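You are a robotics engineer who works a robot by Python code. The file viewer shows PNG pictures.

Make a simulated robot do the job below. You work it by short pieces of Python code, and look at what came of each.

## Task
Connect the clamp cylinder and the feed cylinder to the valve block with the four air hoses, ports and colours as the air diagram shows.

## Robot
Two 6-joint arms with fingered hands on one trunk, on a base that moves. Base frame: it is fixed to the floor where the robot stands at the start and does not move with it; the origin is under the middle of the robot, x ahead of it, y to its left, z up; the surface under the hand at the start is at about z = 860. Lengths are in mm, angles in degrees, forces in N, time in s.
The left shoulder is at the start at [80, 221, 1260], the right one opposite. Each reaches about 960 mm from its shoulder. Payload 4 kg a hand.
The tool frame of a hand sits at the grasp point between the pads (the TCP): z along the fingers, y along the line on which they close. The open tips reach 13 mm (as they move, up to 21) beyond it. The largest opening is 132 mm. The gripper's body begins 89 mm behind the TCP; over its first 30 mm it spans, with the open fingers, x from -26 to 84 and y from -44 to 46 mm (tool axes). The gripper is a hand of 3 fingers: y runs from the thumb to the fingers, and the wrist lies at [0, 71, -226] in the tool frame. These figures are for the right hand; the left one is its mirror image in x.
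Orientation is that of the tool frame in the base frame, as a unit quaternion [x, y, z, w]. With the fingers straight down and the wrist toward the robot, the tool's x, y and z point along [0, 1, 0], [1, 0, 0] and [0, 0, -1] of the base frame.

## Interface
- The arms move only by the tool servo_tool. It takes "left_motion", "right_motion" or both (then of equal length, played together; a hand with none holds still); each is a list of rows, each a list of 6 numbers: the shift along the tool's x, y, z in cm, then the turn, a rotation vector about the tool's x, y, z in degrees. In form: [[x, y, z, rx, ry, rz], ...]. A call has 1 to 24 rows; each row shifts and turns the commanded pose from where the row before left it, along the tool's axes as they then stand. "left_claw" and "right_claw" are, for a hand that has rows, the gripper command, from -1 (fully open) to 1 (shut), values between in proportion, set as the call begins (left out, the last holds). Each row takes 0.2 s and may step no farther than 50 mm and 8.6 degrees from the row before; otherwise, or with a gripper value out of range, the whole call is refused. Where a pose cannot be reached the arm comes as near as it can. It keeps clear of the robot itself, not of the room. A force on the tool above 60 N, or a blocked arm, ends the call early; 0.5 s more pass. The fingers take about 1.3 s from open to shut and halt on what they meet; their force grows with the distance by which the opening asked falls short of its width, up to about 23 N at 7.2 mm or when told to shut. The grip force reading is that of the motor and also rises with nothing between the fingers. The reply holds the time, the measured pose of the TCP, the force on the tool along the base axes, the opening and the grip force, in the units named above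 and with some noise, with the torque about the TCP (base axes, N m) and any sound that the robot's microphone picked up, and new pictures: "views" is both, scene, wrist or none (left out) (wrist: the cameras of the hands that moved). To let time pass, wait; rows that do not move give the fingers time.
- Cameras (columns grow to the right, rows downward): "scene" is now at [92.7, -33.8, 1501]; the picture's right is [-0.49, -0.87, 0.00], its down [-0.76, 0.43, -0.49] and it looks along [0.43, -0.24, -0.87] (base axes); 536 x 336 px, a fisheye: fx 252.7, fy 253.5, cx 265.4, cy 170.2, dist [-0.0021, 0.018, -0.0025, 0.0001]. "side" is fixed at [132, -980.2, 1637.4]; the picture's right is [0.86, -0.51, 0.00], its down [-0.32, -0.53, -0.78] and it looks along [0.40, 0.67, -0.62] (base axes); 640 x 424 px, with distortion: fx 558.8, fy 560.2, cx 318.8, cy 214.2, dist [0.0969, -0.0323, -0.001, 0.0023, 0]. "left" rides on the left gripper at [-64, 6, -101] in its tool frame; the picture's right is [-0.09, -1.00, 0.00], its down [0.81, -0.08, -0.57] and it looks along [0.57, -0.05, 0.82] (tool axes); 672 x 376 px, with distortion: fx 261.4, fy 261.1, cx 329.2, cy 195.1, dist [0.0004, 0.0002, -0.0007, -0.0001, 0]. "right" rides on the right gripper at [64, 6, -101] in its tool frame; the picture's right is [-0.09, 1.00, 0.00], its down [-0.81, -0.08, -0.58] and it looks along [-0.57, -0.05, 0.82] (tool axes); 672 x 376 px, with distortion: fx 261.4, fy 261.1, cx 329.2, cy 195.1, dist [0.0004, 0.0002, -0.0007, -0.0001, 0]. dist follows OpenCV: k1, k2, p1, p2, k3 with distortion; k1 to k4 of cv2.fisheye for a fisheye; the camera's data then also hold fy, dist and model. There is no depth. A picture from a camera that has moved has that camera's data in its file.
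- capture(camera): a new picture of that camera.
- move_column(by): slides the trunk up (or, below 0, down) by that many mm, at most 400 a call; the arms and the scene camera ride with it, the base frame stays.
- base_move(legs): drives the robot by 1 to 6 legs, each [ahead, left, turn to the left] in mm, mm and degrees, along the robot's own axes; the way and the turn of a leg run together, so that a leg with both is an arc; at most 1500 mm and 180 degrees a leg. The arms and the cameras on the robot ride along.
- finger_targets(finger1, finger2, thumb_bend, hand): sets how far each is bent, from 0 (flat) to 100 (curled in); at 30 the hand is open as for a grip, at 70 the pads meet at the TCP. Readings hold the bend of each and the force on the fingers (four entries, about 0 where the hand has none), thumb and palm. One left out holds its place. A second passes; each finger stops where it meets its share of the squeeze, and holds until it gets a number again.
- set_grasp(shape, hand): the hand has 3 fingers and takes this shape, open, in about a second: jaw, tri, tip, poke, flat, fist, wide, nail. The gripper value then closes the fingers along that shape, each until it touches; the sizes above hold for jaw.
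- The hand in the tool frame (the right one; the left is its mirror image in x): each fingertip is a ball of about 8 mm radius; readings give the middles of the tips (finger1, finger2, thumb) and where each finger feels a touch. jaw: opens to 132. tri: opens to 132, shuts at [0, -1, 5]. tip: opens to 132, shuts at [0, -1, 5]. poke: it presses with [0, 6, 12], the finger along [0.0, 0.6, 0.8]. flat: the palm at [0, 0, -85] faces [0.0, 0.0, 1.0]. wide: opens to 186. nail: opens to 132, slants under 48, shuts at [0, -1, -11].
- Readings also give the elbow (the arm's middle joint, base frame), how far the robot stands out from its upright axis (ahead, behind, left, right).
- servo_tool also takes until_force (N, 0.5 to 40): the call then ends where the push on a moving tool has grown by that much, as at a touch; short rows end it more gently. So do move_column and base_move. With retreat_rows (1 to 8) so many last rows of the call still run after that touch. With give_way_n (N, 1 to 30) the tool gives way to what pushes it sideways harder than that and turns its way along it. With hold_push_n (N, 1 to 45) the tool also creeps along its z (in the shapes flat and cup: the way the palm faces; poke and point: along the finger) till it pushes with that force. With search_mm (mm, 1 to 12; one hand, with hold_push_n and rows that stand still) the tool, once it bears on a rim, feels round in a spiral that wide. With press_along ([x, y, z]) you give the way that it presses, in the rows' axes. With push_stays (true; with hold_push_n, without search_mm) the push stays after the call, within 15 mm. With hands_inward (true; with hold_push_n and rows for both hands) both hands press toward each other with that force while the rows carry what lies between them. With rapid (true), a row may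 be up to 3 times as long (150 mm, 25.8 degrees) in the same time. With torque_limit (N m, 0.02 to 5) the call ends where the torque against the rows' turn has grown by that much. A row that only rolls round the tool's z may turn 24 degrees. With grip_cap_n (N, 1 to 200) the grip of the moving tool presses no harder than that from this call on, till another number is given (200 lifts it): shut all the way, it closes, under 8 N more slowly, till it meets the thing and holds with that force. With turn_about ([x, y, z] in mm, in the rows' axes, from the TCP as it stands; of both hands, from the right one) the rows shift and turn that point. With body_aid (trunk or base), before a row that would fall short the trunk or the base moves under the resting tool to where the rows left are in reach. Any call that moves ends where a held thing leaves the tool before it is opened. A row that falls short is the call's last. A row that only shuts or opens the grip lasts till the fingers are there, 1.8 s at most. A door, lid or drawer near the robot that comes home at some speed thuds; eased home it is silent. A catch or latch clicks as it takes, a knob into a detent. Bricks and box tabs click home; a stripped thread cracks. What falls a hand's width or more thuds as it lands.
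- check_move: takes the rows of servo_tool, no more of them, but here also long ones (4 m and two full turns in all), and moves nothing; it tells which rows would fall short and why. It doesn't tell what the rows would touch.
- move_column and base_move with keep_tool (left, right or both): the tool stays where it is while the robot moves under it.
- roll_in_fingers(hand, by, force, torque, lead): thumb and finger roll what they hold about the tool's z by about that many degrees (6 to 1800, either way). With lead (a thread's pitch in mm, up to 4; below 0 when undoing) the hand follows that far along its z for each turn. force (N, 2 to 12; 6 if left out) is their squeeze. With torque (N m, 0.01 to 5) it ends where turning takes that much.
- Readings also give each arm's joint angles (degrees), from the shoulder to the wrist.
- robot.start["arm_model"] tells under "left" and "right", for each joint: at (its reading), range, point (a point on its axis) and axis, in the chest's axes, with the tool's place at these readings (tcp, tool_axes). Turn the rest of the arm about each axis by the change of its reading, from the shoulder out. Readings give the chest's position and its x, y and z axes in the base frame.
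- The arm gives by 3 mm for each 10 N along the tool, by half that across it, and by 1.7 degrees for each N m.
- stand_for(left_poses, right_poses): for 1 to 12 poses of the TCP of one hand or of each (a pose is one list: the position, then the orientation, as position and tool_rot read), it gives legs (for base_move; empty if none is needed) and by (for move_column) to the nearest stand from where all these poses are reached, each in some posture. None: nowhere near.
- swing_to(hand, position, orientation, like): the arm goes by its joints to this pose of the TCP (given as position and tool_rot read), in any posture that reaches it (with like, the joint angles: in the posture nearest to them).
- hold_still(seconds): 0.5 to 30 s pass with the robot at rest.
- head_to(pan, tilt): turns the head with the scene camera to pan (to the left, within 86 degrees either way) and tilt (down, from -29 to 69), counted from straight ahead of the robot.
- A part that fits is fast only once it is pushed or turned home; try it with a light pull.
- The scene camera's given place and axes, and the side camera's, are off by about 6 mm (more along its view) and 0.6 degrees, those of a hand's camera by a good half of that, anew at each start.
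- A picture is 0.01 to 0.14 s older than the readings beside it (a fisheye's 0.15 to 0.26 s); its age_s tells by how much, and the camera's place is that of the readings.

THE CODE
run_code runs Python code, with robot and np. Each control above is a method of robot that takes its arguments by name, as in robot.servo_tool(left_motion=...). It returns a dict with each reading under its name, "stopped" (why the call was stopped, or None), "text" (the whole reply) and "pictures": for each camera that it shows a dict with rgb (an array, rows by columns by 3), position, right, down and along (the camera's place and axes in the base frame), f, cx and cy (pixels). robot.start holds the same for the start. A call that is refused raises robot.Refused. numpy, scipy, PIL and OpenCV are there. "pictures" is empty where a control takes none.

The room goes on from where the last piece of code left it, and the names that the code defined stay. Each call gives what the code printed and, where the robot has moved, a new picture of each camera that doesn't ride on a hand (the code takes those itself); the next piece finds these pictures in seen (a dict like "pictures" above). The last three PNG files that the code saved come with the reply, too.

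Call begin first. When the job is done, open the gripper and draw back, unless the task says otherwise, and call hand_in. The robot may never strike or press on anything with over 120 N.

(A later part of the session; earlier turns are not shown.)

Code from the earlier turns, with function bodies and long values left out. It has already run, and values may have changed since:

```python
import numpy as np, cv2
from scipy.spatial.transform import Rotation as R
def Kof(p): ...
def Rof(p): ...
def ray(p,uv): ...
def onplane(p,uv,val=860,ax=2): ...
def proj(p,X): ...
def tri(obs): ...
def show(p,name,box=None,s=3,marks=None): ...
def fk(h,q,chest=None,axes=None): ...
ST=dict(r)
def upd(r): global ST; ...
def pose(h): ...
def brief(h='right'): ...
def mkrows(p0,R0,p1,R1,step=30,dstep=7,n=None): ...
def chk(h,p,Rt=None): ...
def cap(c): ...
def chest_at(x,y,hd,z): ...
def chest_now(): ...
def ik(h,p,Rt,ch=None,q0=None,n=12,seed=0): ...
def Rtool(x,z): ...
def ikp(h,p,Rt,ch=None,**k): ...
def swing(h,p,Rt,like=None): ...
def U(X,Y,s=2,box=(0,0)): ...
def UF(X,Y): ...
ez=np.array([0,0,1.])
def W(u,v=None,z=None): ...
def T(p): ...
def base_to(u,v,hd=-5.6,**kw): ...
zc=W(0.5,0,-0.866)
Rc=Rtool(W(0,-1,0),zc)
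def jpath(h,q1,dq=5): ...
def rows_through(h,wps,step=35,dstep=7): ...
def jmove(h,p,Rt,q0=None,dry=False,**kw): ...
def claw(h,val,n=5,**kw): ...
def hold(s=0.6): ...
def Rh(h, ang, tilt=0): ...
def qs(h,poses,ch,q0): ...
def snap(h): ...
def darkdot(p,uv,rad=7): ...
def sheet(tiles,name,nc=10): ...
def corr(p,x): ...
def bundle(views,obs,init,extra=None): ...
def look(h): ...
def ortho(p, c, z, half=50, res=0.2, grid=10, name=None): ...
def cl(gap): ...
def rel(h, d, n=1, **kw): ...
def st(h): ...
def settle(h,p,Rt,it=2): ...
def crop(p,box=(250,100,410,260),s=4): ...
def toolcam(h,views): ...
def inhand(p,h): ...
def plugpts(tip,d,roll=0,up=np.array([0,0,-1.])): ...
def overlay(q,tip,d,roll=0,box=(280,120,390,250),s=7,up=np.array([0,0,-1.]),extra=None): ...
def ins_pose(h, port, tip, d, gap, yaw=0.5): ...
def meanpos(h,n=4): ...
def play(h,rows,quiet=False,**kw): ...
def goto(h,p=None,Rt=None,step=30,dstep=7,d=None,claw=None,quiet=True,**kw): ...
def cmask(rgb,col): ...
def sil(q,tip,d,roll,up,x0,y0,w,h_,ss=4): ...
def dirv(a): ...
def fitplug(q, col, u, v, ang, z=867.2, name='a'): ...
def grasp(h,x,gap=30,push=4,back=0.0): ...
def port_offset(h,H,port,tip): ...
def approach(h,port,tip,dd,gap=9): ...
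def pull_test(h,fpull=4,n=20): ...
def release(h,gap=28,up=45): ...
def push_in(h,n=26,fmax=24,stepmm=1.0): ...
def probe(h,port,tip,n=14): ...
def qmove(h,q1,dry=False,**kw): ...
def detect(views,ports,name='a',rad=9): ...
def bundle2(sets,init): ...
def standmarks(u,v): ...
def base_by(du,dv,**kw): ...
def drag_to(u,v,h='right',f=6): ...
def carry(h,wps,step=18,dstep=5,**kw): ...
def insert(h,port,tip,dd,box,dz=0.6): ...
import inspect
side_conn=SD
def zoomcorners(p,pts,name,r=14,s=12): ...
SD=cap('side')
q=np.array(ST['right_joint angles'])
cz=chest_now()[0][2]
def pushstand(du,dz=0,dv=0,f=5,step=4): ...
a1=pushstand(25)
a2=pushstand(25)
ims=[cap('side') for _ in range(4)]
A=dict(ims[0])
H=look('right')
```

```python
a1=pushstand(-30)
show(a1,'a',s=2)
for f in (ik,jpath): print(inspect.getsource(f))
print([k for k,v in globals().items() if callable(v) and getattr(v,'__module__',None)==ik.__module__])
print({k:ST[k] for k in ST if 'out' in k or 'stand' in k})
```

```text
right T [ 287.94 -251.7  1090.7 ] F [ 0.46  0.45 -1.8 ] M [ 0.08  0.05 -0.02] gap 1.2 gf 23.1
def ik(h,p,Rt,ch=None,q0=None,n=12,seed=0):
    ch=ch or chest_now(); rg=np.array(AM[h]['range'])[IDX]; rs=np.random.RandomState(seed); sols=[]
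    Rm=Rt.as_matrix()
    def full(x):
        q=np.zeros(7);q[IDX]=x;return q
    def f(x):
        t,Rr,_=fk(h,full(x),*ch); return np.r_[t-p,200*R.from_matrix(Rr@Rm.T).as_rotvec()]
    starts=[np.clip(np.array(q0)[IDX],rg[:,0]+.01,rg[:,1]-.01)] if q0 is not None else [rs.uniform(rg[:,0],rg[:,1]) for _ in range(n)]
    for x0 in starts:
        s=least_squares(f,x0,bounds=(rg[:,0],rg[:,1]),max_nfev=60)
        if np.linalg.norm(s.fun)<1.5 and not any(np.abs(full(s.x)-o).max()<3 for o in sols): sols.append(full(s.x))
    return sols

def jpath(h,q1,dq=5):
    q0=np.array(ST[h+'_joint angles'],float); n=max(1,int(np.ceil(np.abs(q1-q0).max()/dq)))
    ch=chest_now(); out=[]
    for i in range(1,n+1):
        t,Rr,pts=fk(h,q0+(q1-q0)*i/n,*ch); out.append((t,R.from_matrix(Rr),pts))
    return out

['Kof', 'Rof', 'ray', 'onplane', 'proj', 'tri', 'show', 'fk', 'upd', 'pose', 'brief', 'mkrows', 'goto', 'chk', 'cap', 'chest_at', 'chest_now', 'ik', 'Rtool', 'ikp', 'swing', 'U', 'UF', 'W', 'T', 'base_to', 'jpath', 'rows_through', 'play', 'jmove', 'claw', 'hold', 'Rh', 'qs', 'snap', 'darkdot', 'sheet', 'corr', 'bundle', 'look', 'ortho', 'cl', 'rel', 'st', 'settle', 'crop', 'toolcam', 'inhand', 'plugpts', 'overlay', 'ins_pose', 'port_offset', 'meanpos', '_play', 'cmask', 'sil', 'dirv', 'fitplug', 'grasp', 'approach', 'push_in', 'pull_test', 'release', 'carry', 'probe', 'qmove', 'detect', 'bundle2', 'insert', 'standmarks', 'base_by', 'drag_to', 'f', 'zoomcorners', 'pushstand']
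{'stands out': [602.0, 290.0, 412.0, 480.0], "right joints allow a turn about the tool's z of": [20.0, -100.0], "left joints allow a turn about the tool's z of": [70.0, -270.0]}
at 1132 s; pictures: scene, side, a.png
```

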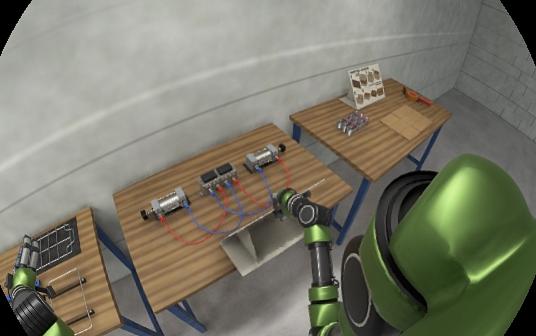

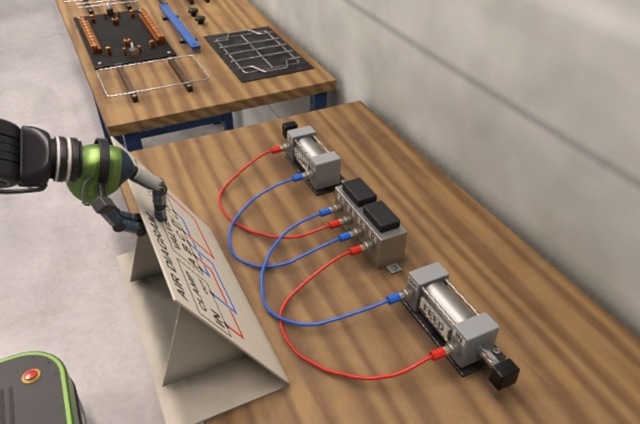

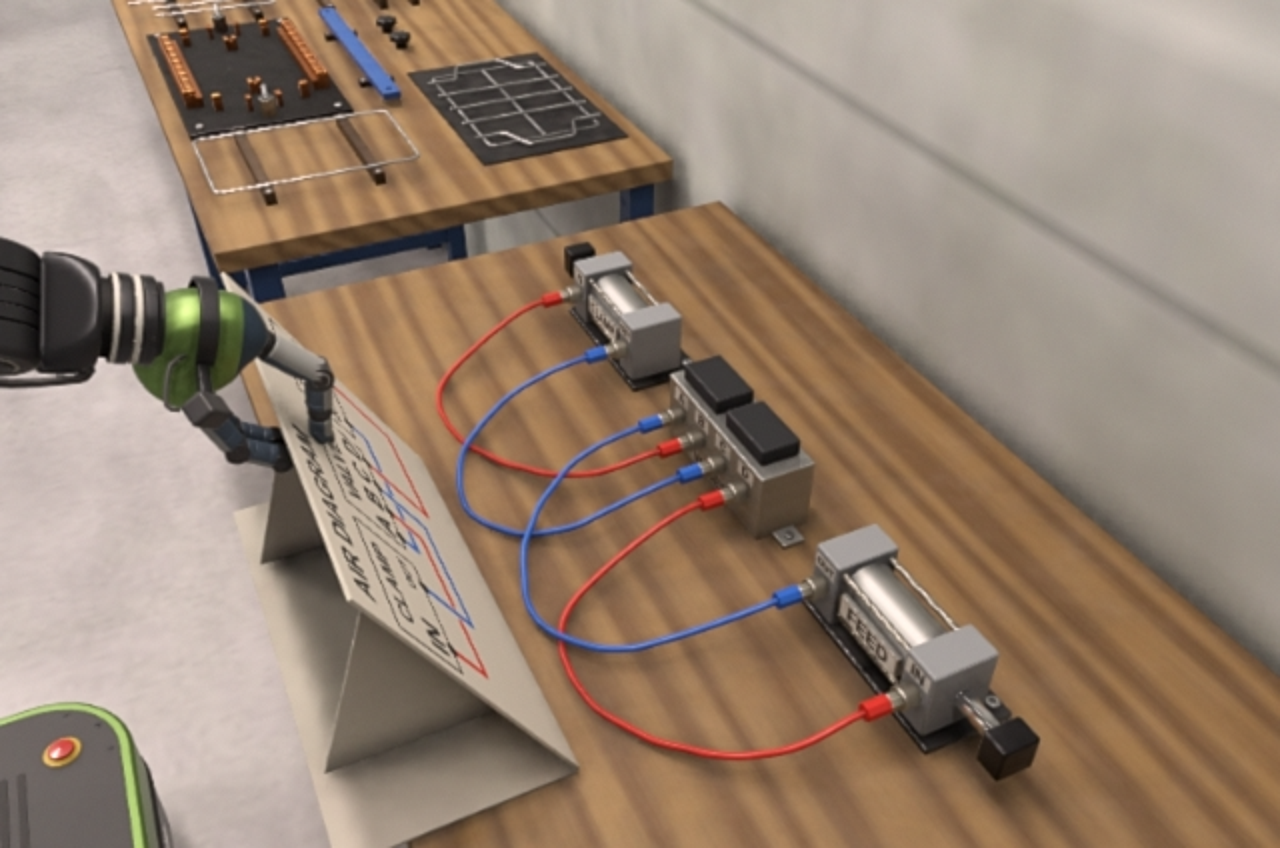

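```python
def Rpush(tilt=12,yaw=0):
    z=W(np.cos(np.radians(tilt))*np.cos(np.radians(yaw)),np.cos(np.radians(tilt))*np.sin(np.radians(yaw)),-np.sin(np.radians(tilt)))
    x=ez-z*(ez@z); x/=np.linalg.norm(x); return R.from_matrix(np.c_[x,np.cross(z,x),z])
def carddist(X,front,vc=-252):
    X=np.atleast_2d(X); P=np.array([T(p) for p in X]); a=np.array([front,0,860.]); d=np.array([-0.5,0,0.866])
    s=np.clip((P-a)@d,0,300); v=np.clip(P[:,1],vc-210,vc+210)
    C=a+s[:,None]*d; C[:,1]=v; return np.linalg.norm(P-C,axis=1)
def armclear(h,q,ch,front):
    t,Rr,pts=fk(h,q,*ch); sh,el,wr=pts[1],pts[3],pts[5]; s=np.linspace(0,1,12)[:,None]
    return min(carddist(sh+(el-sh)*s,front).min()-65, carddist(el,front).min()-80, carddist(el+(wr-el)*s,front).min()-55, carddist(wr,front).min()-70)
import time; t0=time.time()
RL=Rh('left',180)
res=[]
for hd in (0,-20,-40,-60):
  for bu in (-60,20,100):
    for bv in (-300,-200,-100,0):
        b=W(bu,bv,0); ch=chest_at(b[0],b[1],hd-5.6,1576)
        L=[ik('left',W(565,-222,z),RL,ch,q0=np.array([-30,10,0,70,-30,-90,120.])) for z in (883,960,1020)]
        if not L[0] or not L[1]: continue
        Rr_=[ik('right',W(u,-252,945),Rpush(12),ch,q0=np.array([-10,-10,0,80,0,40,0.])) for u in (300,420,540)]
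        Tt=[ik('right',W(u,-252,1089),Rc,ch,q0=np.array(ST['right_joint angles'])) for u in (288,420)]
        f_=lambda S:' '.join('none' if not s else '%d/%d/%d'%(s[0][3],s[0][5],s[0][6]) for s in S)
        print(hd,bu,bv,'L',f_(L),'clr',round(armclear('left',L[0][0],ch,420)),round(armclear('left',L[1][0],ch,550)),'| R',f_(Rr_),'| top',f_(Tt))
print(time.time()-t0)
```

```text
0 -60 -300 L 12/-59/71 53/-79/90 66/-88/98 clr 129 49 | R 73/37/49 66/22/81 48/25/111 | top none none
0 20 -300 L 58/-73/87 76/-84/96 86/-92/103 clr 33 28 | R 74/56/40 71/30/57 61/21/94 | top none none
0 20 -200 L 50/-64/94 69/-75/104 80/-83/111 clr 45 34 | R 81/62/45 79/26/89 69/26/130 | top none none
0 20 -100 L 28/-51/94 57/-66/110 69/-75/117 clr 102 49 | R 83/49/129 81/46/143 72/44/151 | top none none
0 100 -300 L 76/-75/91 91/-85/100 101/-93/106 clr 10 19 | R none 74/46/43 69/25/68 | top none none
0 100 -200 L 70/-66/101 86/-76/110 96/-84/116 clr 15 23 | R 79/79/126 81/44/53 76/24/108 | top none none
0 100 -100 L 57/-56/108 75/-68/118 86/-76/124 clr 58 32 | R 81/56/122 83/52/138 79/45/147 | top none none
0 100 0 L 31/-43/108 58/-58/123 70/-68/129 clr 129 56 | R 79/53/95 81/66/67 76/74/155 | top none 136/-29/119
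-20 -60 -300 L 56/-76/83 74/-87/92 85/-95/99 clr 35 29 | R 67/26/65 53/22/100 none | top none none
-20 -60 -200 L 51/-67/90 70/-79/101 81/-87/107 clr 43 33 | R 76/23/101 63/26/131 35/35/131 | top none none
-20 -60 -100 L 36/-56/94 60/-69/107 72/-78/114 clr 79 44 | R 79/41/143 67/41/150 41/-43/-34 | top none none
-20 20 -300 L 75/-79/87 91/-89/95 100/-97/102 clr 12 19 | R 72/38/48 64/23/77 45/25/108 | top none none
-20 20 -200 L 71/-69/97 87/-80/106 97/-88/112 clr 11 22 | R 80/33/64 73/23/115 57/29/134 | top none none
-20 20 -100 L 61/-60/105 79/-71/114 89/-80/120 clr 38 28 | R 83/40/132 76/41/147 60/41/150 | top none none
-20 20 0 L 42/-49/108 64/-62/120 75/-71/126 clr 97 45 | R 81/89/150 74/65/156 58/-57/-23 | top 135/-21/151 125/-31/171
-20 100 -300 L 89/-79/88 103/-89/96 113/-97/103 clr 7 18 | R none 70/31/55 59/22/89 | top none none
-20 100 -200 L 85/-68/101 100/-78/110 109/-86/116 clr 3 19 | R none 78/26/82 68/25/125 | top none none
-20 100 -100 L 76/-59/113 92/-70/121 101/-78/127 clr 44 21 | R 83/70/139 81/41/139 72/41/149 | top none none
-20 100 0 L 62/-51/120 79/-63/129 89/-71/134 clr 98 39 | R 81/54/73 79/78/153 70/61/157 | top 138/-49/91 132/-26/164
-40 -60 -300 L 70/-84/79 86/-94/88 95/-102/94 clr 17 22 | R 61/21/94 36/29/114 none | top none 86/46/51
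-40 -60 -200 L 69/-75/89 85/-85/98 95/-93/105 clr 17 22 | R 69/26/130 49/32/137 none | top none none
-40 -60 -100 L 62/-66/98 79/-77/107 89/-85/113 clr 23 27 | R 72/44/151 52/44/150 none | top none none
-40 -60 0 L 48/-55/103 68/-68/114 79/-76/120 clr 65 38 | R 69/64/157 49/57/154 none | top 121/-33/167 102/-34/171
-40 20 -300 L 85/-86/80 99/-96/88 109/-104/95 clr 7 18 | R 69/25/68 55/22/105 none | top none none
-40 20 -200 L 84/-75/92 99/-85/101 108/-93/107 clr 5 18 | R 76/24/108 64/28/135 37/36/134 | top none none
-40 20 -100 L 78/-65/104 93/-76/113 103/-84/118 clr 11 19 | R 79/45/147 67/43/152 41/45/146 | top none none
-40 20 0 L 67/-57/113 83/-68/122 93/-76/127 clr 59 27 | R 76/73/155 64/61/157 36/57/149 | top 130/-29/159 115/-34/170
-40 100 -300 L 95/-86/78 110/-96/86 120/-104/93 clr 12 22 | R none 66/22/81 47/25/112 | top none none
-40 100 -200 L 95/-73/94 109/-82/103 119/-90/109 clr 8 22 | R 80/31/69 73/25/121 57/30/137 | top none none
-40 100 -100 L 89/-62/110 104/-72/118 114/-81/124 clr 28 19 | R 83/48/140 76/44/149 60/43/152 | top none none
-40 100 0 L 79/-54/122 94/-65/130 104/-74/135 clr 85 30 | R 80/92/150 73/68/157 57/59/156 | top 135/-26/135 125/-32/165
-60 -60 -300 L 73/-91/71 89/-102/80 98/-109/86 clr 11 21 | R 54/25/122 none none | top none none
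-60 -60 -200 L 76/-83/82 91/-93/91 101/-100/97 clr 12 19 | R 61/34/145 24/43/133 none | top none none
-60 -60 -100 L 74/-73/93 89/-84/102 99/-91/108 clr 11 20 | R 61/50/155 26/51/141 none | top none none
-60 -60 0 L 66/-64/102 83/-75/111 92/-83/117 clr 22 25 | R 56/65/157 none none | top 111/-36/159 88/-32/163
-60 20 -300 L 86/-95/69 101/-105/77 111/-112/84 clr 2 19 | R 66/21/106 46/28/125 none | top 111/54/54 93/44/46
-60 20 -200 L 89/-84/83 104/-93/91 113/-101/97 clr 8 18 | R 72/32/140 53/36/144 none | top none none
-60 20 -100 L 87/-72/96 102/-82/105 111/-90/111 clr 3 19 | R 72/53/154 54/49/153 none | top none none
-60 20 0 L 80/-62/109 95/-73/117 105/-81/123 clr 24 19 | R 67/72/158 47/63/154 none | top 121/-36/152 103/-35/161
-60 100 -300 L 96/-97/64 111/-107/72 121/-114/78 clr 7 24 | R none 61/23/116 32/33/123 | top none 104/50/49
-60 100 -200 L 99/-82/81 113/-92/89 123/-99/95 clr 17 25 | R 79/29/126 67/33/143 43/38/141 | top none none
-60 100 -100 L 97/-68/99 112/-78/108 121/-86/114 clr 9 25 | R 79/59/152 67/51/155 43/49/149 | top none none
-60 100 0 L 90/-58/116 105/-69/124 115/-77/129 clr 55 23 | R 74/83/155 62/68/158 34/62/150 | top 129/-36/138 115/-36/157
63.36814260482788
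at 1132 s; pictures: none, as the robot has not moved
```

```python
hold(0.5); st('right')
claw('right',0.2,6); p0,R0=pose('right'); goto('right',p0-140*zc,step=15); st('right'); print(ST['right_joint angles'])
b=W(45,-100,0); chP=chest_at(b[0],b[1],-5.6,1576)
for u in (300,330,367,450,560):
    s=ik('right',W(u,-252,918),Rpush(12),chP,q0=np.array([-10,-10,0,80,0,40,120.])); 
    if s:
        t,Rr,pts=fk('right',s[0],*chP); print(u,s[0].round(),'elbow',T(pts[3]).round(),'wrist',T(pts[5]).round())
    else: print(u,'none')
print([s.round() for s in ik('right',W(330,-252,918),Rpush(12),chP)])
```

```text
right T [ 288.05 -251.79 1090.8 ] F [ 0.4   0.04 -2.  ] M [ 0.03  0.04 -0.01] gap 1.2 gf 23.2
  right T [ 217.22 -251.91 1211.4 ] F [-0.14 -0.62 -0.5 ] M [ 0.01 -0.03  0.02] gap 52.3 gf 0.1
[41.1, -12.6, 0.0, 138.4, 40.7, -67.2, 145.9]
300 [ -2. -40.   0.  76. -49.  55. 124.] elbow [ -88. -329. 1265.] wrist [  79. -323.  965.]
330 [ -6. -38.   0.  76. -46.  51. 125.] elbow [ -73. -343. 1256.] wrist [ 109. -323.  965.]
367 [  5. -34.   0.  76. -60.  55. 134.] elbow [ -53. -305. 1245.] wrist [ 146. -323.  965.]
450 [  1. -25.   0.  73. -60.  49. 139.] elbow [  -0. -319. 1221.] wrist [ 229. -323.  965.]
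560 [  0. -11.   0.  64. -64.  46. 144.] elbow [  89. -320. 1201.] wrist [ 339. -323.  965.]
[array([ -6., -38.,   0.,  76., -46.,  51., 125.]), array([ -7., -38.,   0.,  76., 135., -51., -55.])]
at 1138 s; pictures: scene, side
```

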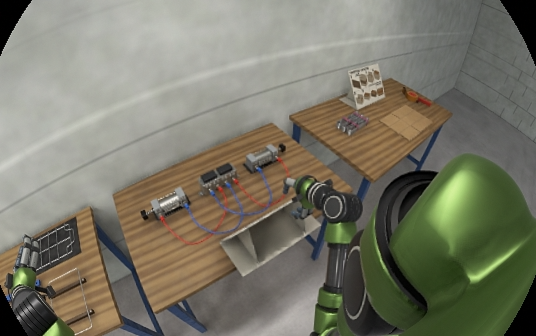

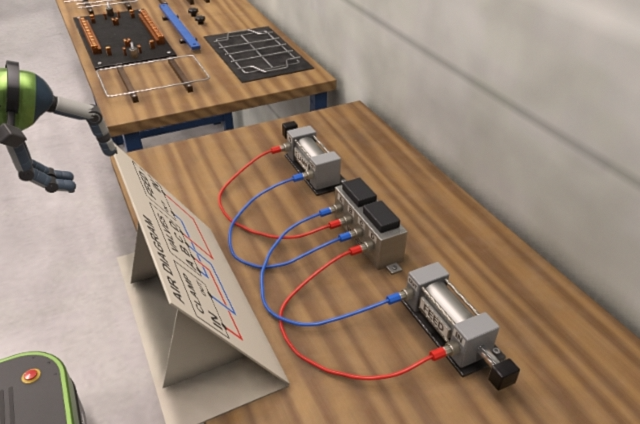

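```python
base_to(-300,-100)
r=upd(robot.head_to(pan=-10,tilt=55))
bu=T([*ST['robot x, y, heading'][:2],0])[0]
pP=W(bu+330,-252,930)
path=jmove('right',pP,Rpush(12),q0=[3,-34,0,76,122,-53,-47],dry=True)
for a in path[::max(1,len(path)//12)]: print(T(a[0]).round(),'elbow',T(a[2][3]).round(),'wrist',T(a[2][5]).round())
```

```text
base [-301.91  -95.62] -5.0 None
target q [ 12.34 -35.26   0.    80.07 111.84 -57.52 -40.7 ] tcp range [  28.09 -479.98  930.  ] [ 173.24 -252.   1197.62]
[ 149. -480. 1198.] elbow [-258. -286. 1200.] wrist [ -24. -482. 1358.]
[ 158. -462. 1163.] elbow [-268. -280. 1202.] wrist [ -14. -476. 1325.]
[ 165. -441. 1131.] elbow [-279. -275. 1204.] wrist [  -8. -468. 1291.]
[ 170. -419. 1102.] elbow [-290. -271. 1207.] wrist [  -5. -457. 1256.]
[ 173. -395. 1075.] elbow [-302. -268. 1209.] wrist [  -7. -445. 1220.]
[ 172. -370. 1051.] elbow [-314. -266. 1213.] wrist [ -13. -430. 1185.]
[ 168. -346. 1029.] elbow [-326. -265. 1216.] wrist [ -23. -414. 1150.]
[ 158. -323. 1009.] elbow [-338. -265. 1220.] wrist [ -38. -398. 1117.]
[ 144. -303.  991.] elbow [-350. -265. 1224.] wrist [ -58. -382. 1085.]
[ 125. -285.  975.] elbow [-362. -267. 1229.] wrist [ -82. -366. 1056.]
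[ 101. -271.  961.] elbow [-375. -269. 1233.] wrist [-111. -351. 1028.]
[  73. -261.  947.] elbow [-387. -273. 1239.] wrist [-143. -337. 1004.]
[  40. -254.  934.] elbow [-398. -277. 1244.] wrist [-180. -326.  983.]
at 1142 s; pictures: scene, side
```

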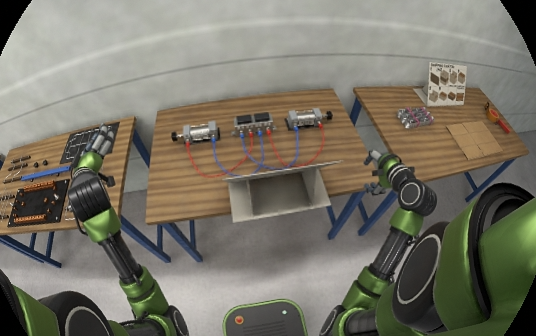

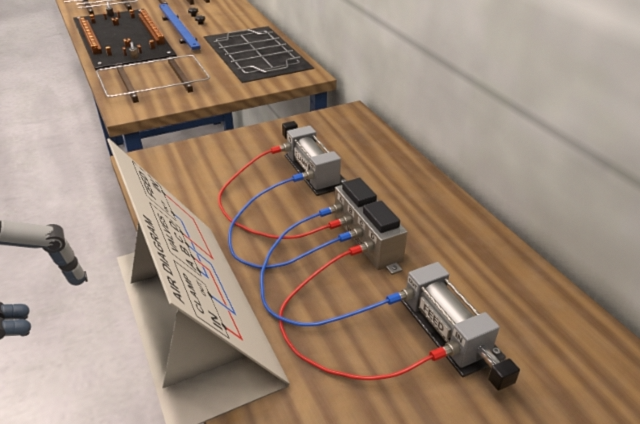

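```python
r=jmove('right',pP,Rpush(12),q0=[3,-34,0,76,122,-53,-47]); claw('right',-1,7); st('right'); print(ST['right_joint angles'], T(ST['right_elbow']), chest_now()[0])
H=look('right'); show(H,'a',s=2)
```

```text
target q [ 12.34 -35.26   0.    80.07 111.84 -57.52 -40.7 ] tcp range [  28.09 -479.98  930.  ] [ 173.24 -252.   1197.62]
  >> ["right hand out of reach, approached as far as the arm can: row 22 (row 22: the arm would meet the robot's body; short by 4.0 mm and 1.0 degrees)"]
  >> ["right hand out of reach, approached as far as the arm can: row 1 (row 1: the arm would meet the robot's body; short by 11.0 mm and 2.0 degrees)"]
t 1147.1 right pos [ 128.1 -340.1 1011.2] q [ 24.7 -25.4   0.  104.9  81.5 -61.5  39.2] F [0.3 0.7 0. ] M [0.01, 0.02, 0.02] gap 52.3 gf 0.1 stop None
  right T [ 160.79 -326.07 1011.2 ] F [-0.57 -0.36  0.4 ] M [-0.01  0.01 -0.02] gap 130.5 gf 0.1
[24.7, -25.4, 0.0, 104.9, 81.5, -61.5, 39.3] [-337.89 -267.65 1221.3 ] [-308.7  -66.5 1574. ]
at 1150 s; pictures: scene, side, a.png
```

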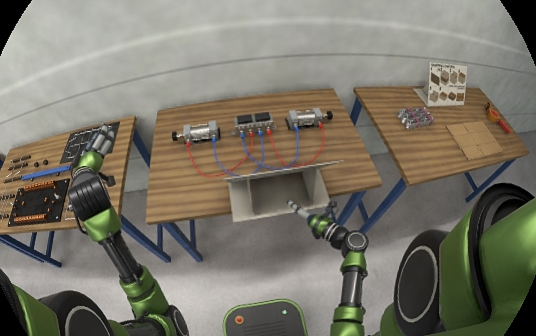

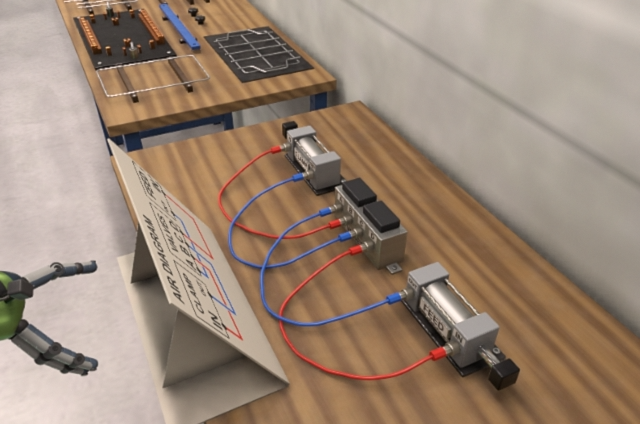

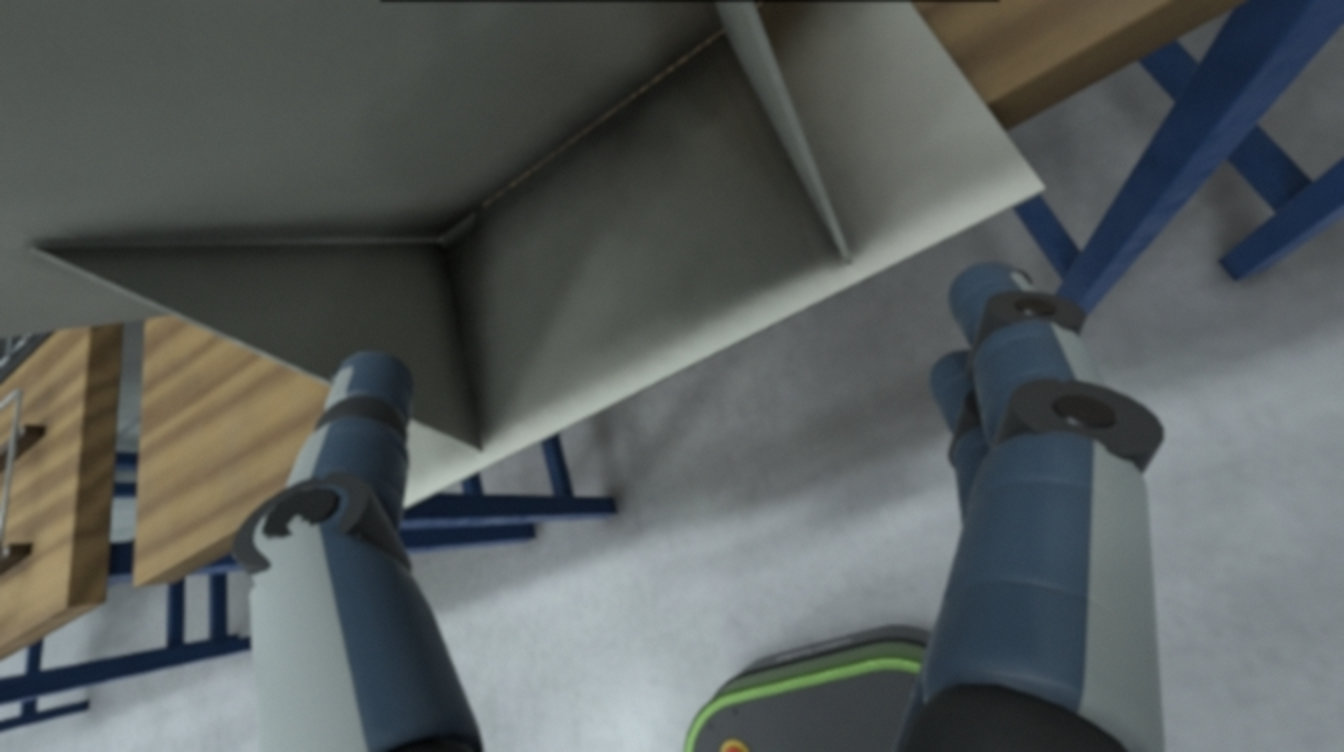

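```python
q=np.array(ST['right_joint angles'])
for tgt in ((bu+420,-240,930),(bu+330,-236,925)):
    s=ik('right',W(*tgt),Rpush(12),q0=[0,-34,0,76,122,-53,-47]); t,Rr,pts=fk('right',s[0],*chest_now()); print(s[0].round(),T(pts[3]).round())
p0,R0=pose('right'); rows=mkrows(p0,R0,W(bu+420,-240,930),Rpush(12),30,7); print(len(rows))
print(robot.check_move(right_motion=rows)['text'])
```

```text
[ -2. -25.   0.  77. 121. -45. -39.] [-347. -323. 1219.]
[-19. -34.   0.  79. 147. -41. -59.] [-392. -376. 1244.]
6
right hand would fall short: row 1, 2, 3, 4, 5, 6 (row 1: the arm would meet the robot's body; short by 21.0 mm and 6.0 degrees; another posture of the arm reaches the last pose; with body_aid the robot looks for a place from which the rows are in reach)
right fingertips at the last pose, as now bent (base frame): [[94.0, -325.0, 940.0], [89.0, -325.0, 917.0], [105.0, -176.0, 929.0]]
at 1150 s; pictures: scene, side
```

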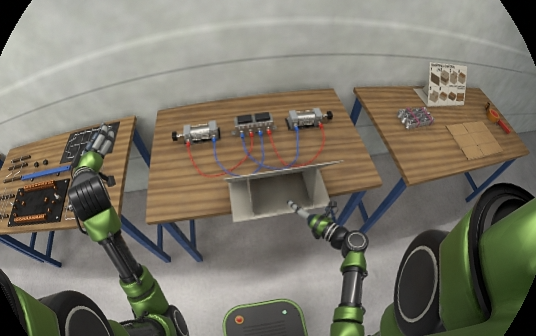

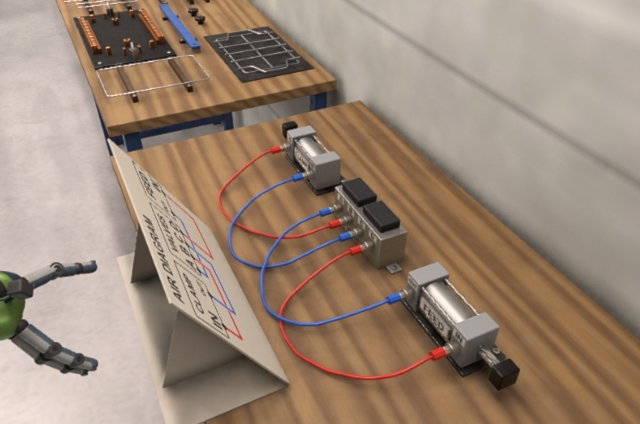

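```python
def jrows(h,qlist,dq=5):
    ch=chest_now(); out=[]; q0=np.array(ST[h+'_joint angles'],float)
    for q1 in qlist:
        q1=np.array(q1,float); n=max(1,int(np.ceil(np.abs(q1-q0).max()/dq)))
        for i in range(1,n+1):
            t,Rr,pts=fk(h,q0+(q1-q0)*i/n,*ch); out.append((t,R.from_matrix(Rr),pts))
        q0=q1
    return out
qa=[10,-24,0,100,83,-61,36]; qb=[-2,-25,0,77,121,-45,-39]
path=jrows('right',[qa,qb]); P=np.array([T(a[0]) for a in path]); print(P.min(0),P.max(0))
rows=rows_through('right',path); print(len(rows))
print(robot.check_move(right_motion=rows[:24])['text'])
```

```text
[ 122.54 -293.3   933.53] [ 160.03 -221.11 1002.47]
18
right hand would fall short: row 1, 2, 3, 4, 9, 10, 11, 12, 13, 14, 15, 16, 17, 18 (row 1: the arm would meet the robot's body; short by 28.0 mm and 4.0 degrees; another posture of the arm reaches the last pose; with body_aid the robot looks for a place from which the rows are in reach)
right fingertips at the last pose, as now bent (base frame): [[98.0, -327.0, 943.0], [93.0, -327.0, 920.0], [110.0, -179.0, 933.0]]
at 1150 s; pictures: scene, side
```

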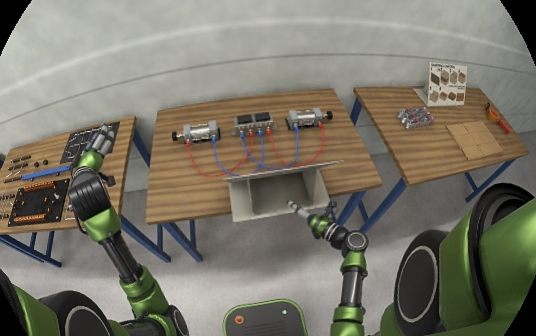

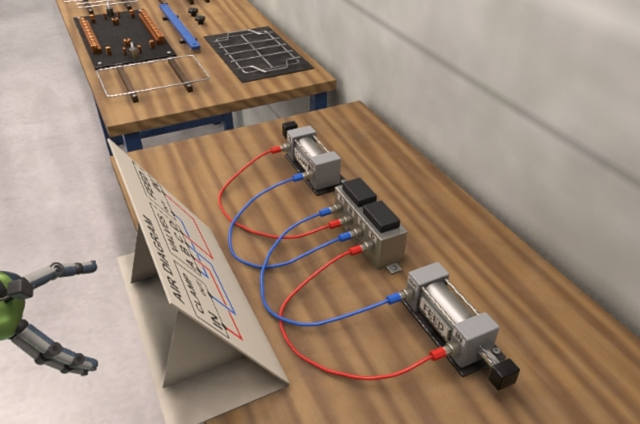

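```python
print(robot.check_move(right_motion=[[0]*6])['text']); print(ST['right_position'],ST['right_fingertips'])
p0,R0=pose('right'); print([ (p0+R0.apply(t)).round() for t in ST['right_fingertips']])
```

```text
every row is in reach
right fingertips at the last pose, as now bent (base frame): [[114.0, -411.0, 987.0], [102.0, -398.0, 971.0], [156.0, -276.0, 1038.0]]
[128.2, -340.2, 1011.2] [[11.7, 74.4, 5.1], [-12.3, 73.5, 4.9], [-0.4, -75.5, 4.5]]
[array([ 114., -410.,  987.]), array([ 102., -397.,  971.]), array([ 156., -275., 1037.])]
at 1150 s; pictures: scene, side
```

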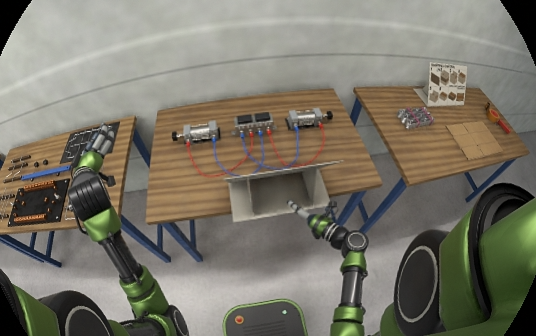

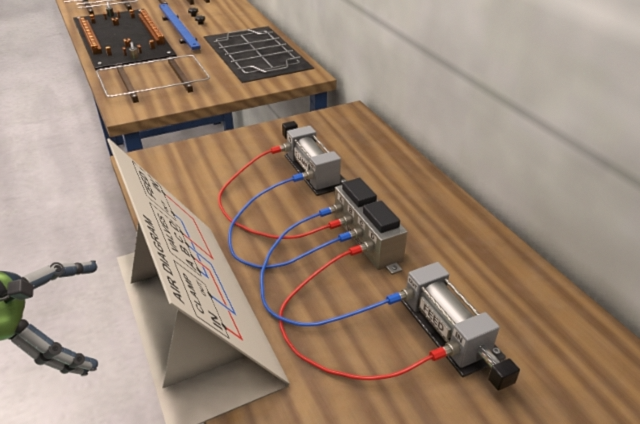

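```python
def chk1(h,wps):
    p0,R0=pose(h); rows=[]
    for p,Rt in wps:
        rows.append([float(x) for x in np.r_[R0.inv().apply(p-p0)/10,(R0.inv()*Rt).as_rotvec(degrees=True)]]); p0,R0=p,Rt
    return robot.check_move(**{h+'_motion':rows})['text'].split('\n')[0]
def Pq(q): 
    t,Rr,_=fk('right',np.array(q,float),*chest_now()); return t,R.from_matrix(Rr)
qs_=[24.7,-18,0,104.9,81.5,-61.5,39.3]
for ql in ([qs_],[qs_,[10,-18,0,100,83,-61,36]],[qs_,[10,-18,0,100,83,-61,36],[0,-18,0,77,121,-45,-39]],[qs_,[10,-18,0,100,83,-61,36],[0,-18,0,77,121,-45,-39],[0,-25,0,77,121,-45,-39]],[qs_,[10,-18,0,100,83,-61,36],[0,-18,0,77,121,-45,-39],[0,-25,0,77,121,-45,-39],[0,-34,0,77,121,-50,-42]]):
    print(ql[-1],T(Pq(ql[-1])[0]).round(),chk1('right',[Pq(q) for q in ql]))
```

```text
[24.7, -18, 0, 104.9, 81.5, -61.5, 39.3] [ 224. -354. 1061.] every row is in reach
[10, -18, 0, 100, 83, -61, 36] [ 210. -239. 1026.] every row is in reach
[0, -18, 0, 77, 121, -45, -39] [ 200. -253.  981.] every row is in reach
[0, -25, 0, 77, 121, -45, -39] [ 125. -254.  934.] every row is in reach
[0, -34, 0, 77, 121, -50, -42] [  22. -240.  905.] every row is in reach
at 1150 s; pictures: scene, side
```

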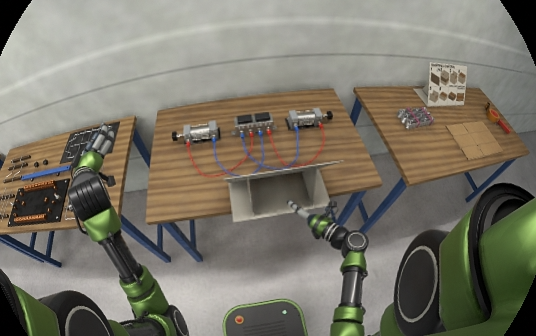

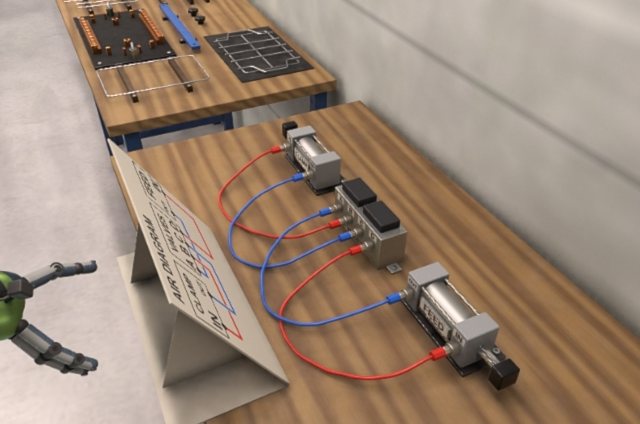

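```python
base_by(-80,0)
path=jrows('right',[qs_,[10,-18,0,100,83,-61,36],[0,-18,0,77,121,-45,-39],[0,-26,0,77,121,-45,-39]]); P=np.array([T(a[0]) for a in path]); print(P.min(0),P.max(0))
rows=rows_through('right',path); print(len(rows)); print(robot.check_move(right_motion=rows[:24])['text'].split('\n')[0])
if P.max(0)[0]<170:
    play('right',rows); st('right'); print(ST['right_joint angles'])
```

```text
base [-385.6   -96.79] -5.4 None
[  35.67 -355.74  927.38] [ 145.84 -233.89 1060.28]
29
every row is in reach
t 1158.9 right pos [  10.  -257.2  930.1] q [  0.3 -25.9   0.   77.2 120.5 -45.  -38.5] F [ 0.2  0.3 -0.4] M [0.01, 0.02, 0.0] gap 130.5 gf 0.0 stop None
  right T [  35.05 -255.    930.1 ] F [ 0.17  0.32 -0.4 ] M [0.01 0.02 0.  ] gap 130.5 gf 0.0
[0.3, -25.9, 0.0, 77.2, 120.5, -45.0, -38.5]
at 1159 s; pictures: scene, side
```

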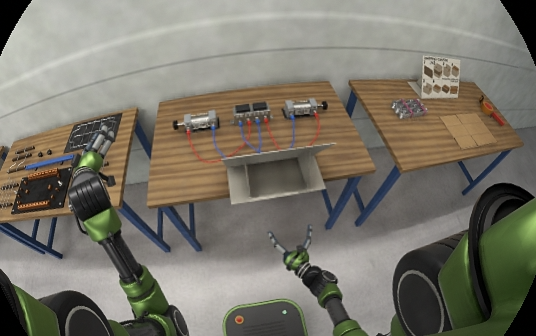

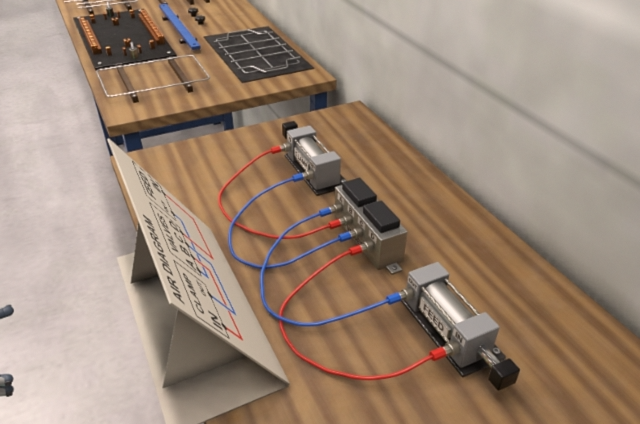

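```python
bx=T([*ST['robot x, y, heading'][:2],0]); print(bx)
for dv in (-158,-152,-146):
    wps=[(W(bx[0]+du,bx[1]+dv,918),Rpush(12)) for du in (400,360,330,305,290,360,440,520,560)]
    print(dv,chk1('right',wps), [ik('right',p,Rt,q0=ST['right_joint angles'])[0][[0,1,4,5]].round().tolist() for p,Rt in wps[2:5]])
```

```text
[-385.6   -96.79    0.  ]
-158 right hand would fall short: row 4, 5, 6 (row 4: the arm would meet the robot's body; short by 27.0 mm and 0.0 degrees; another posture of the arm reaches the last pose; with body_aid the robot looks for a place from which the rows are in reach) [[17.0, -34.0, 109.0, -61.0], [84.0, -35.0, 57.0, -104.0], [-28.0, -38.0, 163.0, -43.0]]
-152 right hand would fall short: row 6 (row 6: joint 4 at its end (1 is at the shoulder); short by 58.0 mm and 0.0 degrees; another posture of the arm reaches the last pose; with body_aid the robot looks for a place from which the rows are in reach) [[4.0, -34.0, 121.0, -54.0], [64.0, -36.0, 73.0, -92.0], [-7.0, -38.0, 135.0, -50.0]]
Traceback (most recent call last):
  File "code143", line 4, in <module>
    print(dv,chk1('right',wps), [ik('right',p,Rt,q0=ST['right_joint angles'])[0][[0,1,4,5]].round().tolist() for p,Rt in wps[2:5]])
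                                 ~~~~~~~~~~~~~~~~~~~~~~~~~~~~~~~~~~~~~~~~~~~~^^^
IndexError: list index out of range
at 1159 s; pictures: scene, side
```

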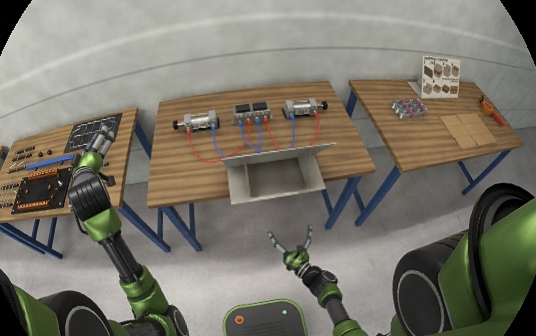

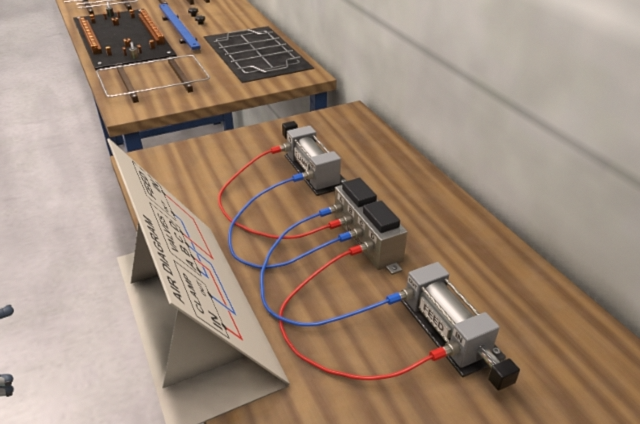

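```python
b=W(-20,-100,0); chP=chest_at(b[0],b[1],-25.6,1576)
q=np.array(ST['right_joint angles'])
for u in (330,367,450,520,560):
    s=ik('right',W(u,-252,918),Rpush(12),chP,q0=q)
    if s: q=s[0]; t,Rr,pts=fk('right',q,*chP); print(u,q.round(),'elbow',T(pts[3]).round())
    else: print(u,'none')
q=np.array([-30,10,0,70,-30,-90,120.])
for z in (883,960,1020,1100):
    s=ik('left',W(565,-222,z),RL,chP,q0=q)
    if s: q=s[0]; t,Rr,pts=fk('left',q,*chP); print(z,q.round(),'elbow',T(pts[3]).round(),'wrist',T(pts[5]).round(),round(armclear('left',q,chP,420)),round(armclear('left',q,chP,550)))
    else: print(z,'none')
goto('right',W(45,-252,925),Rpush(12),step=15)
hd=ST['robot x, y, heading'][2]
r=upd(robot.base_move(legs=[[0,0,float(-25.6-hd)]],keep_tool='right')); print(r['stopped'],ST['robot x, y, heading']); st('right'); print(ST['right_joint angles'])
```

```text
330 [-25. -22.   0.  72. 125. -44. -43.] elbow [-126. -345. 1215.]
367 [-24. -18.   0.  69. 122. -44. -40.] elbow [ -97. -341. 1207.]
450 [-23.  -6.   0.  59. 119. -44. -37.] elbow [ -22. -335. 1199.]
520 [-22.   6.   0.  46. 120. -45. -39.] elbow [  55. -332. 1207.]
560 [-22.  15.   0.  32. 123. -48. -44.] elbow [ 113. -330. 1224.]
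883 [ -8.  22.   0.  51.  41. -59. 101.] elbow [ 285.   -2. 1243.] wrist [ 565. -151. 1109.] 50 8
960 [ -8.  18.   0.  71.  37. -71. 111.] elbow [ 264.    9. 1231.] wrist [ 565. -151. 1186.] 43 36
1020 [ -8.  17.   0.  82.  35. -80. 118.] elbow [ 262.   10. 1230.] wrist [ 565. -151. 1246.] 42 62
1100 [ -8.  19.   0.  92.  35. -90. 125.] elbow [ 272.    5. 1235.] wrist [ 565. -151. 1326.] 45 93
None [-390.8, -58.0, -25.3]
  right T [  43.43 -252.37  923.3 ] F [0.48 0.25 1.2 ] M [-0.04  0.01  0.02] gap 130.5 gf 0.0
[-22.0, -13.2, 0.0, 67.3, 117.9, -43.9, -35.8]
at 1163 s; pictures: scene, side
```

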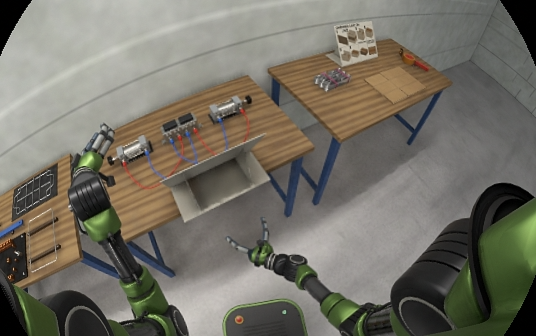

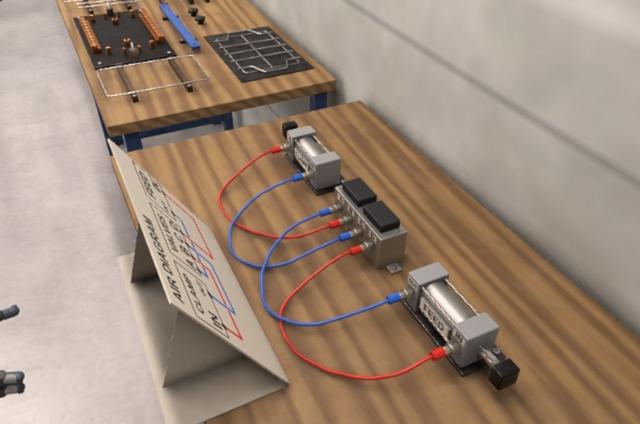

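```python
base_by(150,0,until_force=4); st('right')
H=look('right'); 
mk=[W(230,-252+210,862),W(230,-252-210,862),W(255,-252+130,863),W(255,-252-130,863),W(415,-252+130,863),W(415,-252-130,863),W(415,-252,863)]
show(H,'a',s=2,marks=proj(H,np.array(mk)))
```

```text
base [-232.4   -93.32] -25.1 None
  right T [ 195.58 -253.62  923.1 ] F [-0.2  -0.02 -0.7 ] M [-0.01 -0.02  0.01] gap 130.5 gf 0.1
at 1167 s; pictures: scene, side, a.png
```

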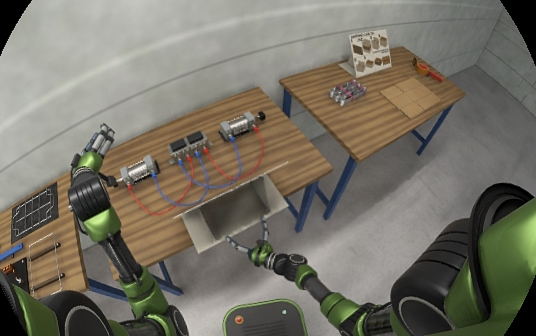

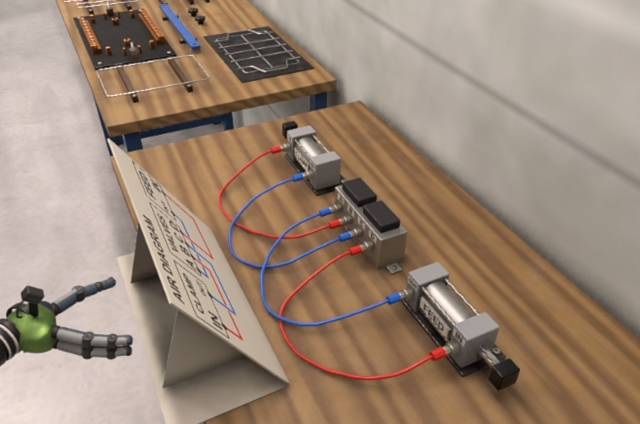

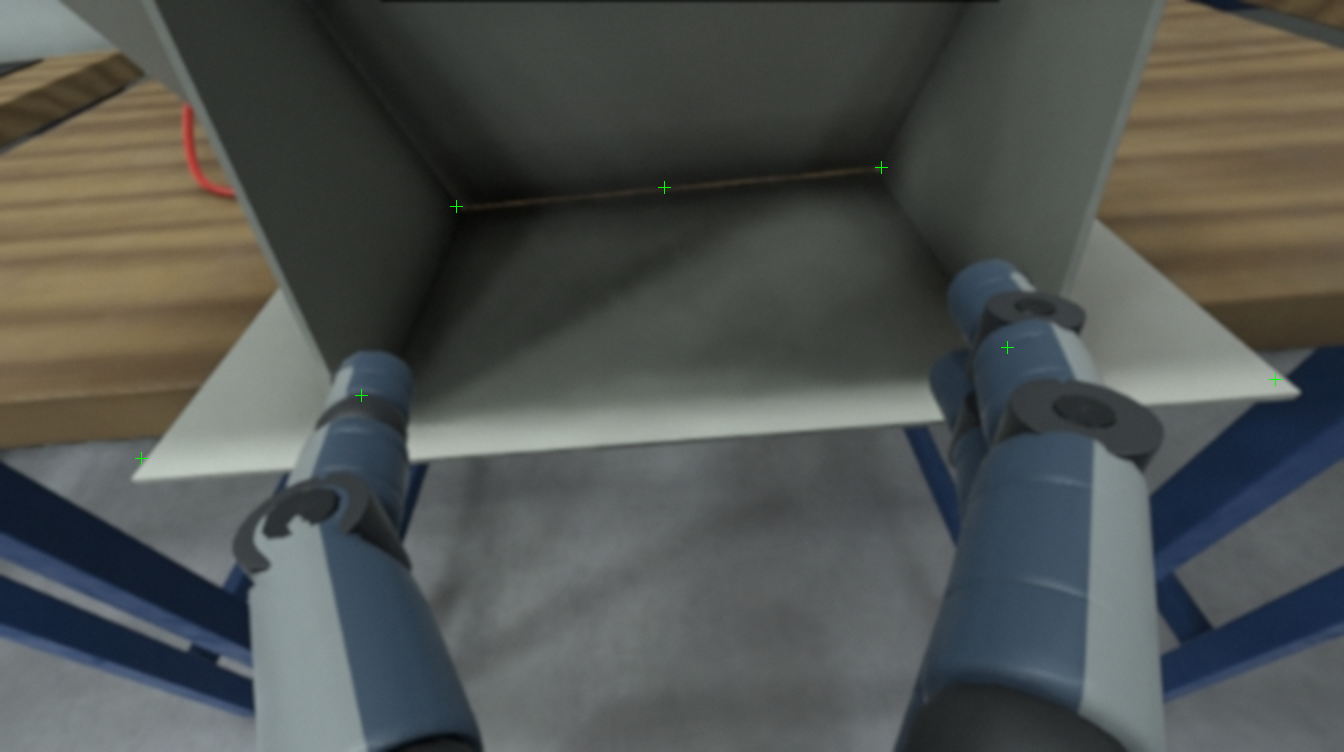

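```python
base_by(138,0,until_force=3); st('right')
bx=T([*ST['robot x, y, heading'][:2],0])
base_by(-20-bx[0],-100-bx[1],keep_tool='right'); st('right'); print(ST['right_joint angles'])
r=upd(robot.set_grasp(shape='jaw',hand='left')); 
path=jmove('left',W(565,-222,1060),RL,q0=[-8,19,0,92,35,-90,125],dry=True)
for a in path[::4]: print(T(a[0]).round(),'elbow',T(a[2][3]).round(),'wrist',T(a[2][5]).round(),carddist(a[0],420).round(),carddist(a[2][3],420).round())
```

```text
base [-96.13 -98.65] -25.2 None
  right T [ 333.93 -253.52  923.7 ] F [ 0.49  0.15 -0.4 ] M [-0.02 -0.    0.01] gap 130.5 gf 0.1
base [-19.52 -97.07] -25.3 None
  right T [ 335.37 -254.89  922.8 ] F [0.16 0.42 0.1 ] M [-0.03  0.01  0.02] gap 130.5 gf 0.1
[-23.8, -23.0, 0.0, 73.9, 122.6, -44.3, -40.8]
target q [ -8.6   17.86   0.    87.39  34.63 -84.71 121.48] tcp range [ 565. -222. 1060.] [ 729.55   21.78 1398.48]
[ 655.   22. 1398.] elbow [ 174.   78. 1203.] wrist [ 424.   54. 1438.] [479.] [174.]
[ 679.   -6. 1386.] elbow [ 187.   74. 1204.] wrist [ 450.   38. 1423.] [490.] [166.]
[ 702.  -27. 1364.] elbow [ 198.   69. 1206.] wrist [ 474.   19. 1407.] [496.] [158.]
[ 719.  -45. 1330.] elbow [ 210.   64. 1209.] wrist [ 495.   -2. 1390.] [494.] [151.]
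[ 729.  -65. 1284.] elbow [ 221.   57. 1212.] wrist [ 514.  -24. 1373.] [480.] [144.]
[ 726.  -89. 1231.] elbow [ 231.   49. 1215.] wrist [ 530.  -48. 1356.] [451.] [137.]
[ 708. -118. 1175.] elbow [ 241.   41. 1219.] wrist [ 543.  -73. 1339.] [407.] [132.]
[ 673. -150. 1124.] elbow [ 250.   31. 1223.] wrist [ 553.  -99. 1321.] [351.] [128.]
[ 624. -186. 1084.] elbow [ 258.   21. 1227.] wrist [ 561. -125. 1303.] [289.] [125.]
[ 565. -222. 1060.] elbow [ 266.   10. 1232.] wrist [ 565. -151. 1286.] [226.] [124.]
at 1174 s; pictures: scene, side
```

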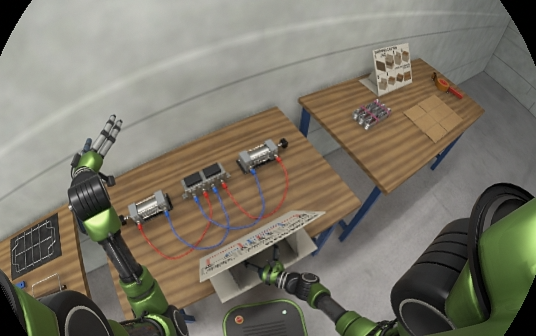

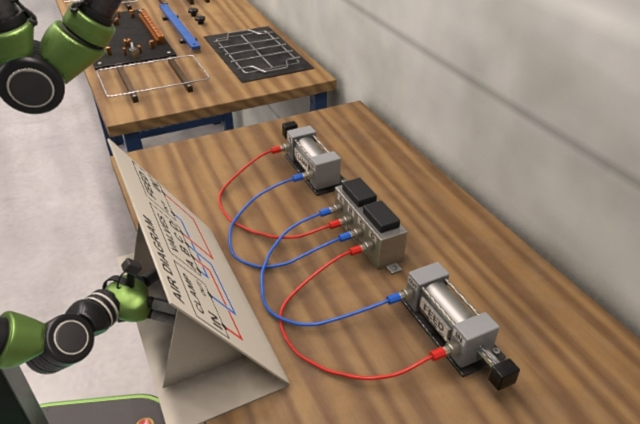

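```python
jmove('left',W(565,-222,1060),RL,q0=[-8,19,0,92,35,-90,125]); hold(0.5)
H1=look('left')
goto('left',W(565,-222,970),RL,step=15); hold(0.5); st('left'); st('right')
H2=look('left'); show(H2,'a',s=2)
sheet([ortho(H,(540,-222),892,130,0.45,20) for H in (H1,H2)],'b',2)
```

```text
target q [ -8.6   17.86   0.    87.39  34.63 -84.71 121.48] tcp range [ 565. -222. 1060.] [ 729.55   21.78 1398.48]
t 1182.7 left pos [ 540.3 -277.3 1060.1] q [ -8.9  17.6   0.   88.3  34.3 -85.1 121.9] F [-0.3 -0.4  0.6] M [-0.03, -0.03, 0.0] gap 131.7 gf 0.1 stop None
  left T [ 565.13 -223.72  969.9 ] F [0.74 0.68 0.2 ] M [0.05 0.   0.  ] gap 131.7 gf 0.0
  right T [ 335.29 -253.99  922.6 ] F [-0.37 -0.34 -0.4 ] M [-0.01  0.01  0.02] gap 130.5 gf 0.0
at 1187 s; pictures: scene, side, a.png, b.png
```

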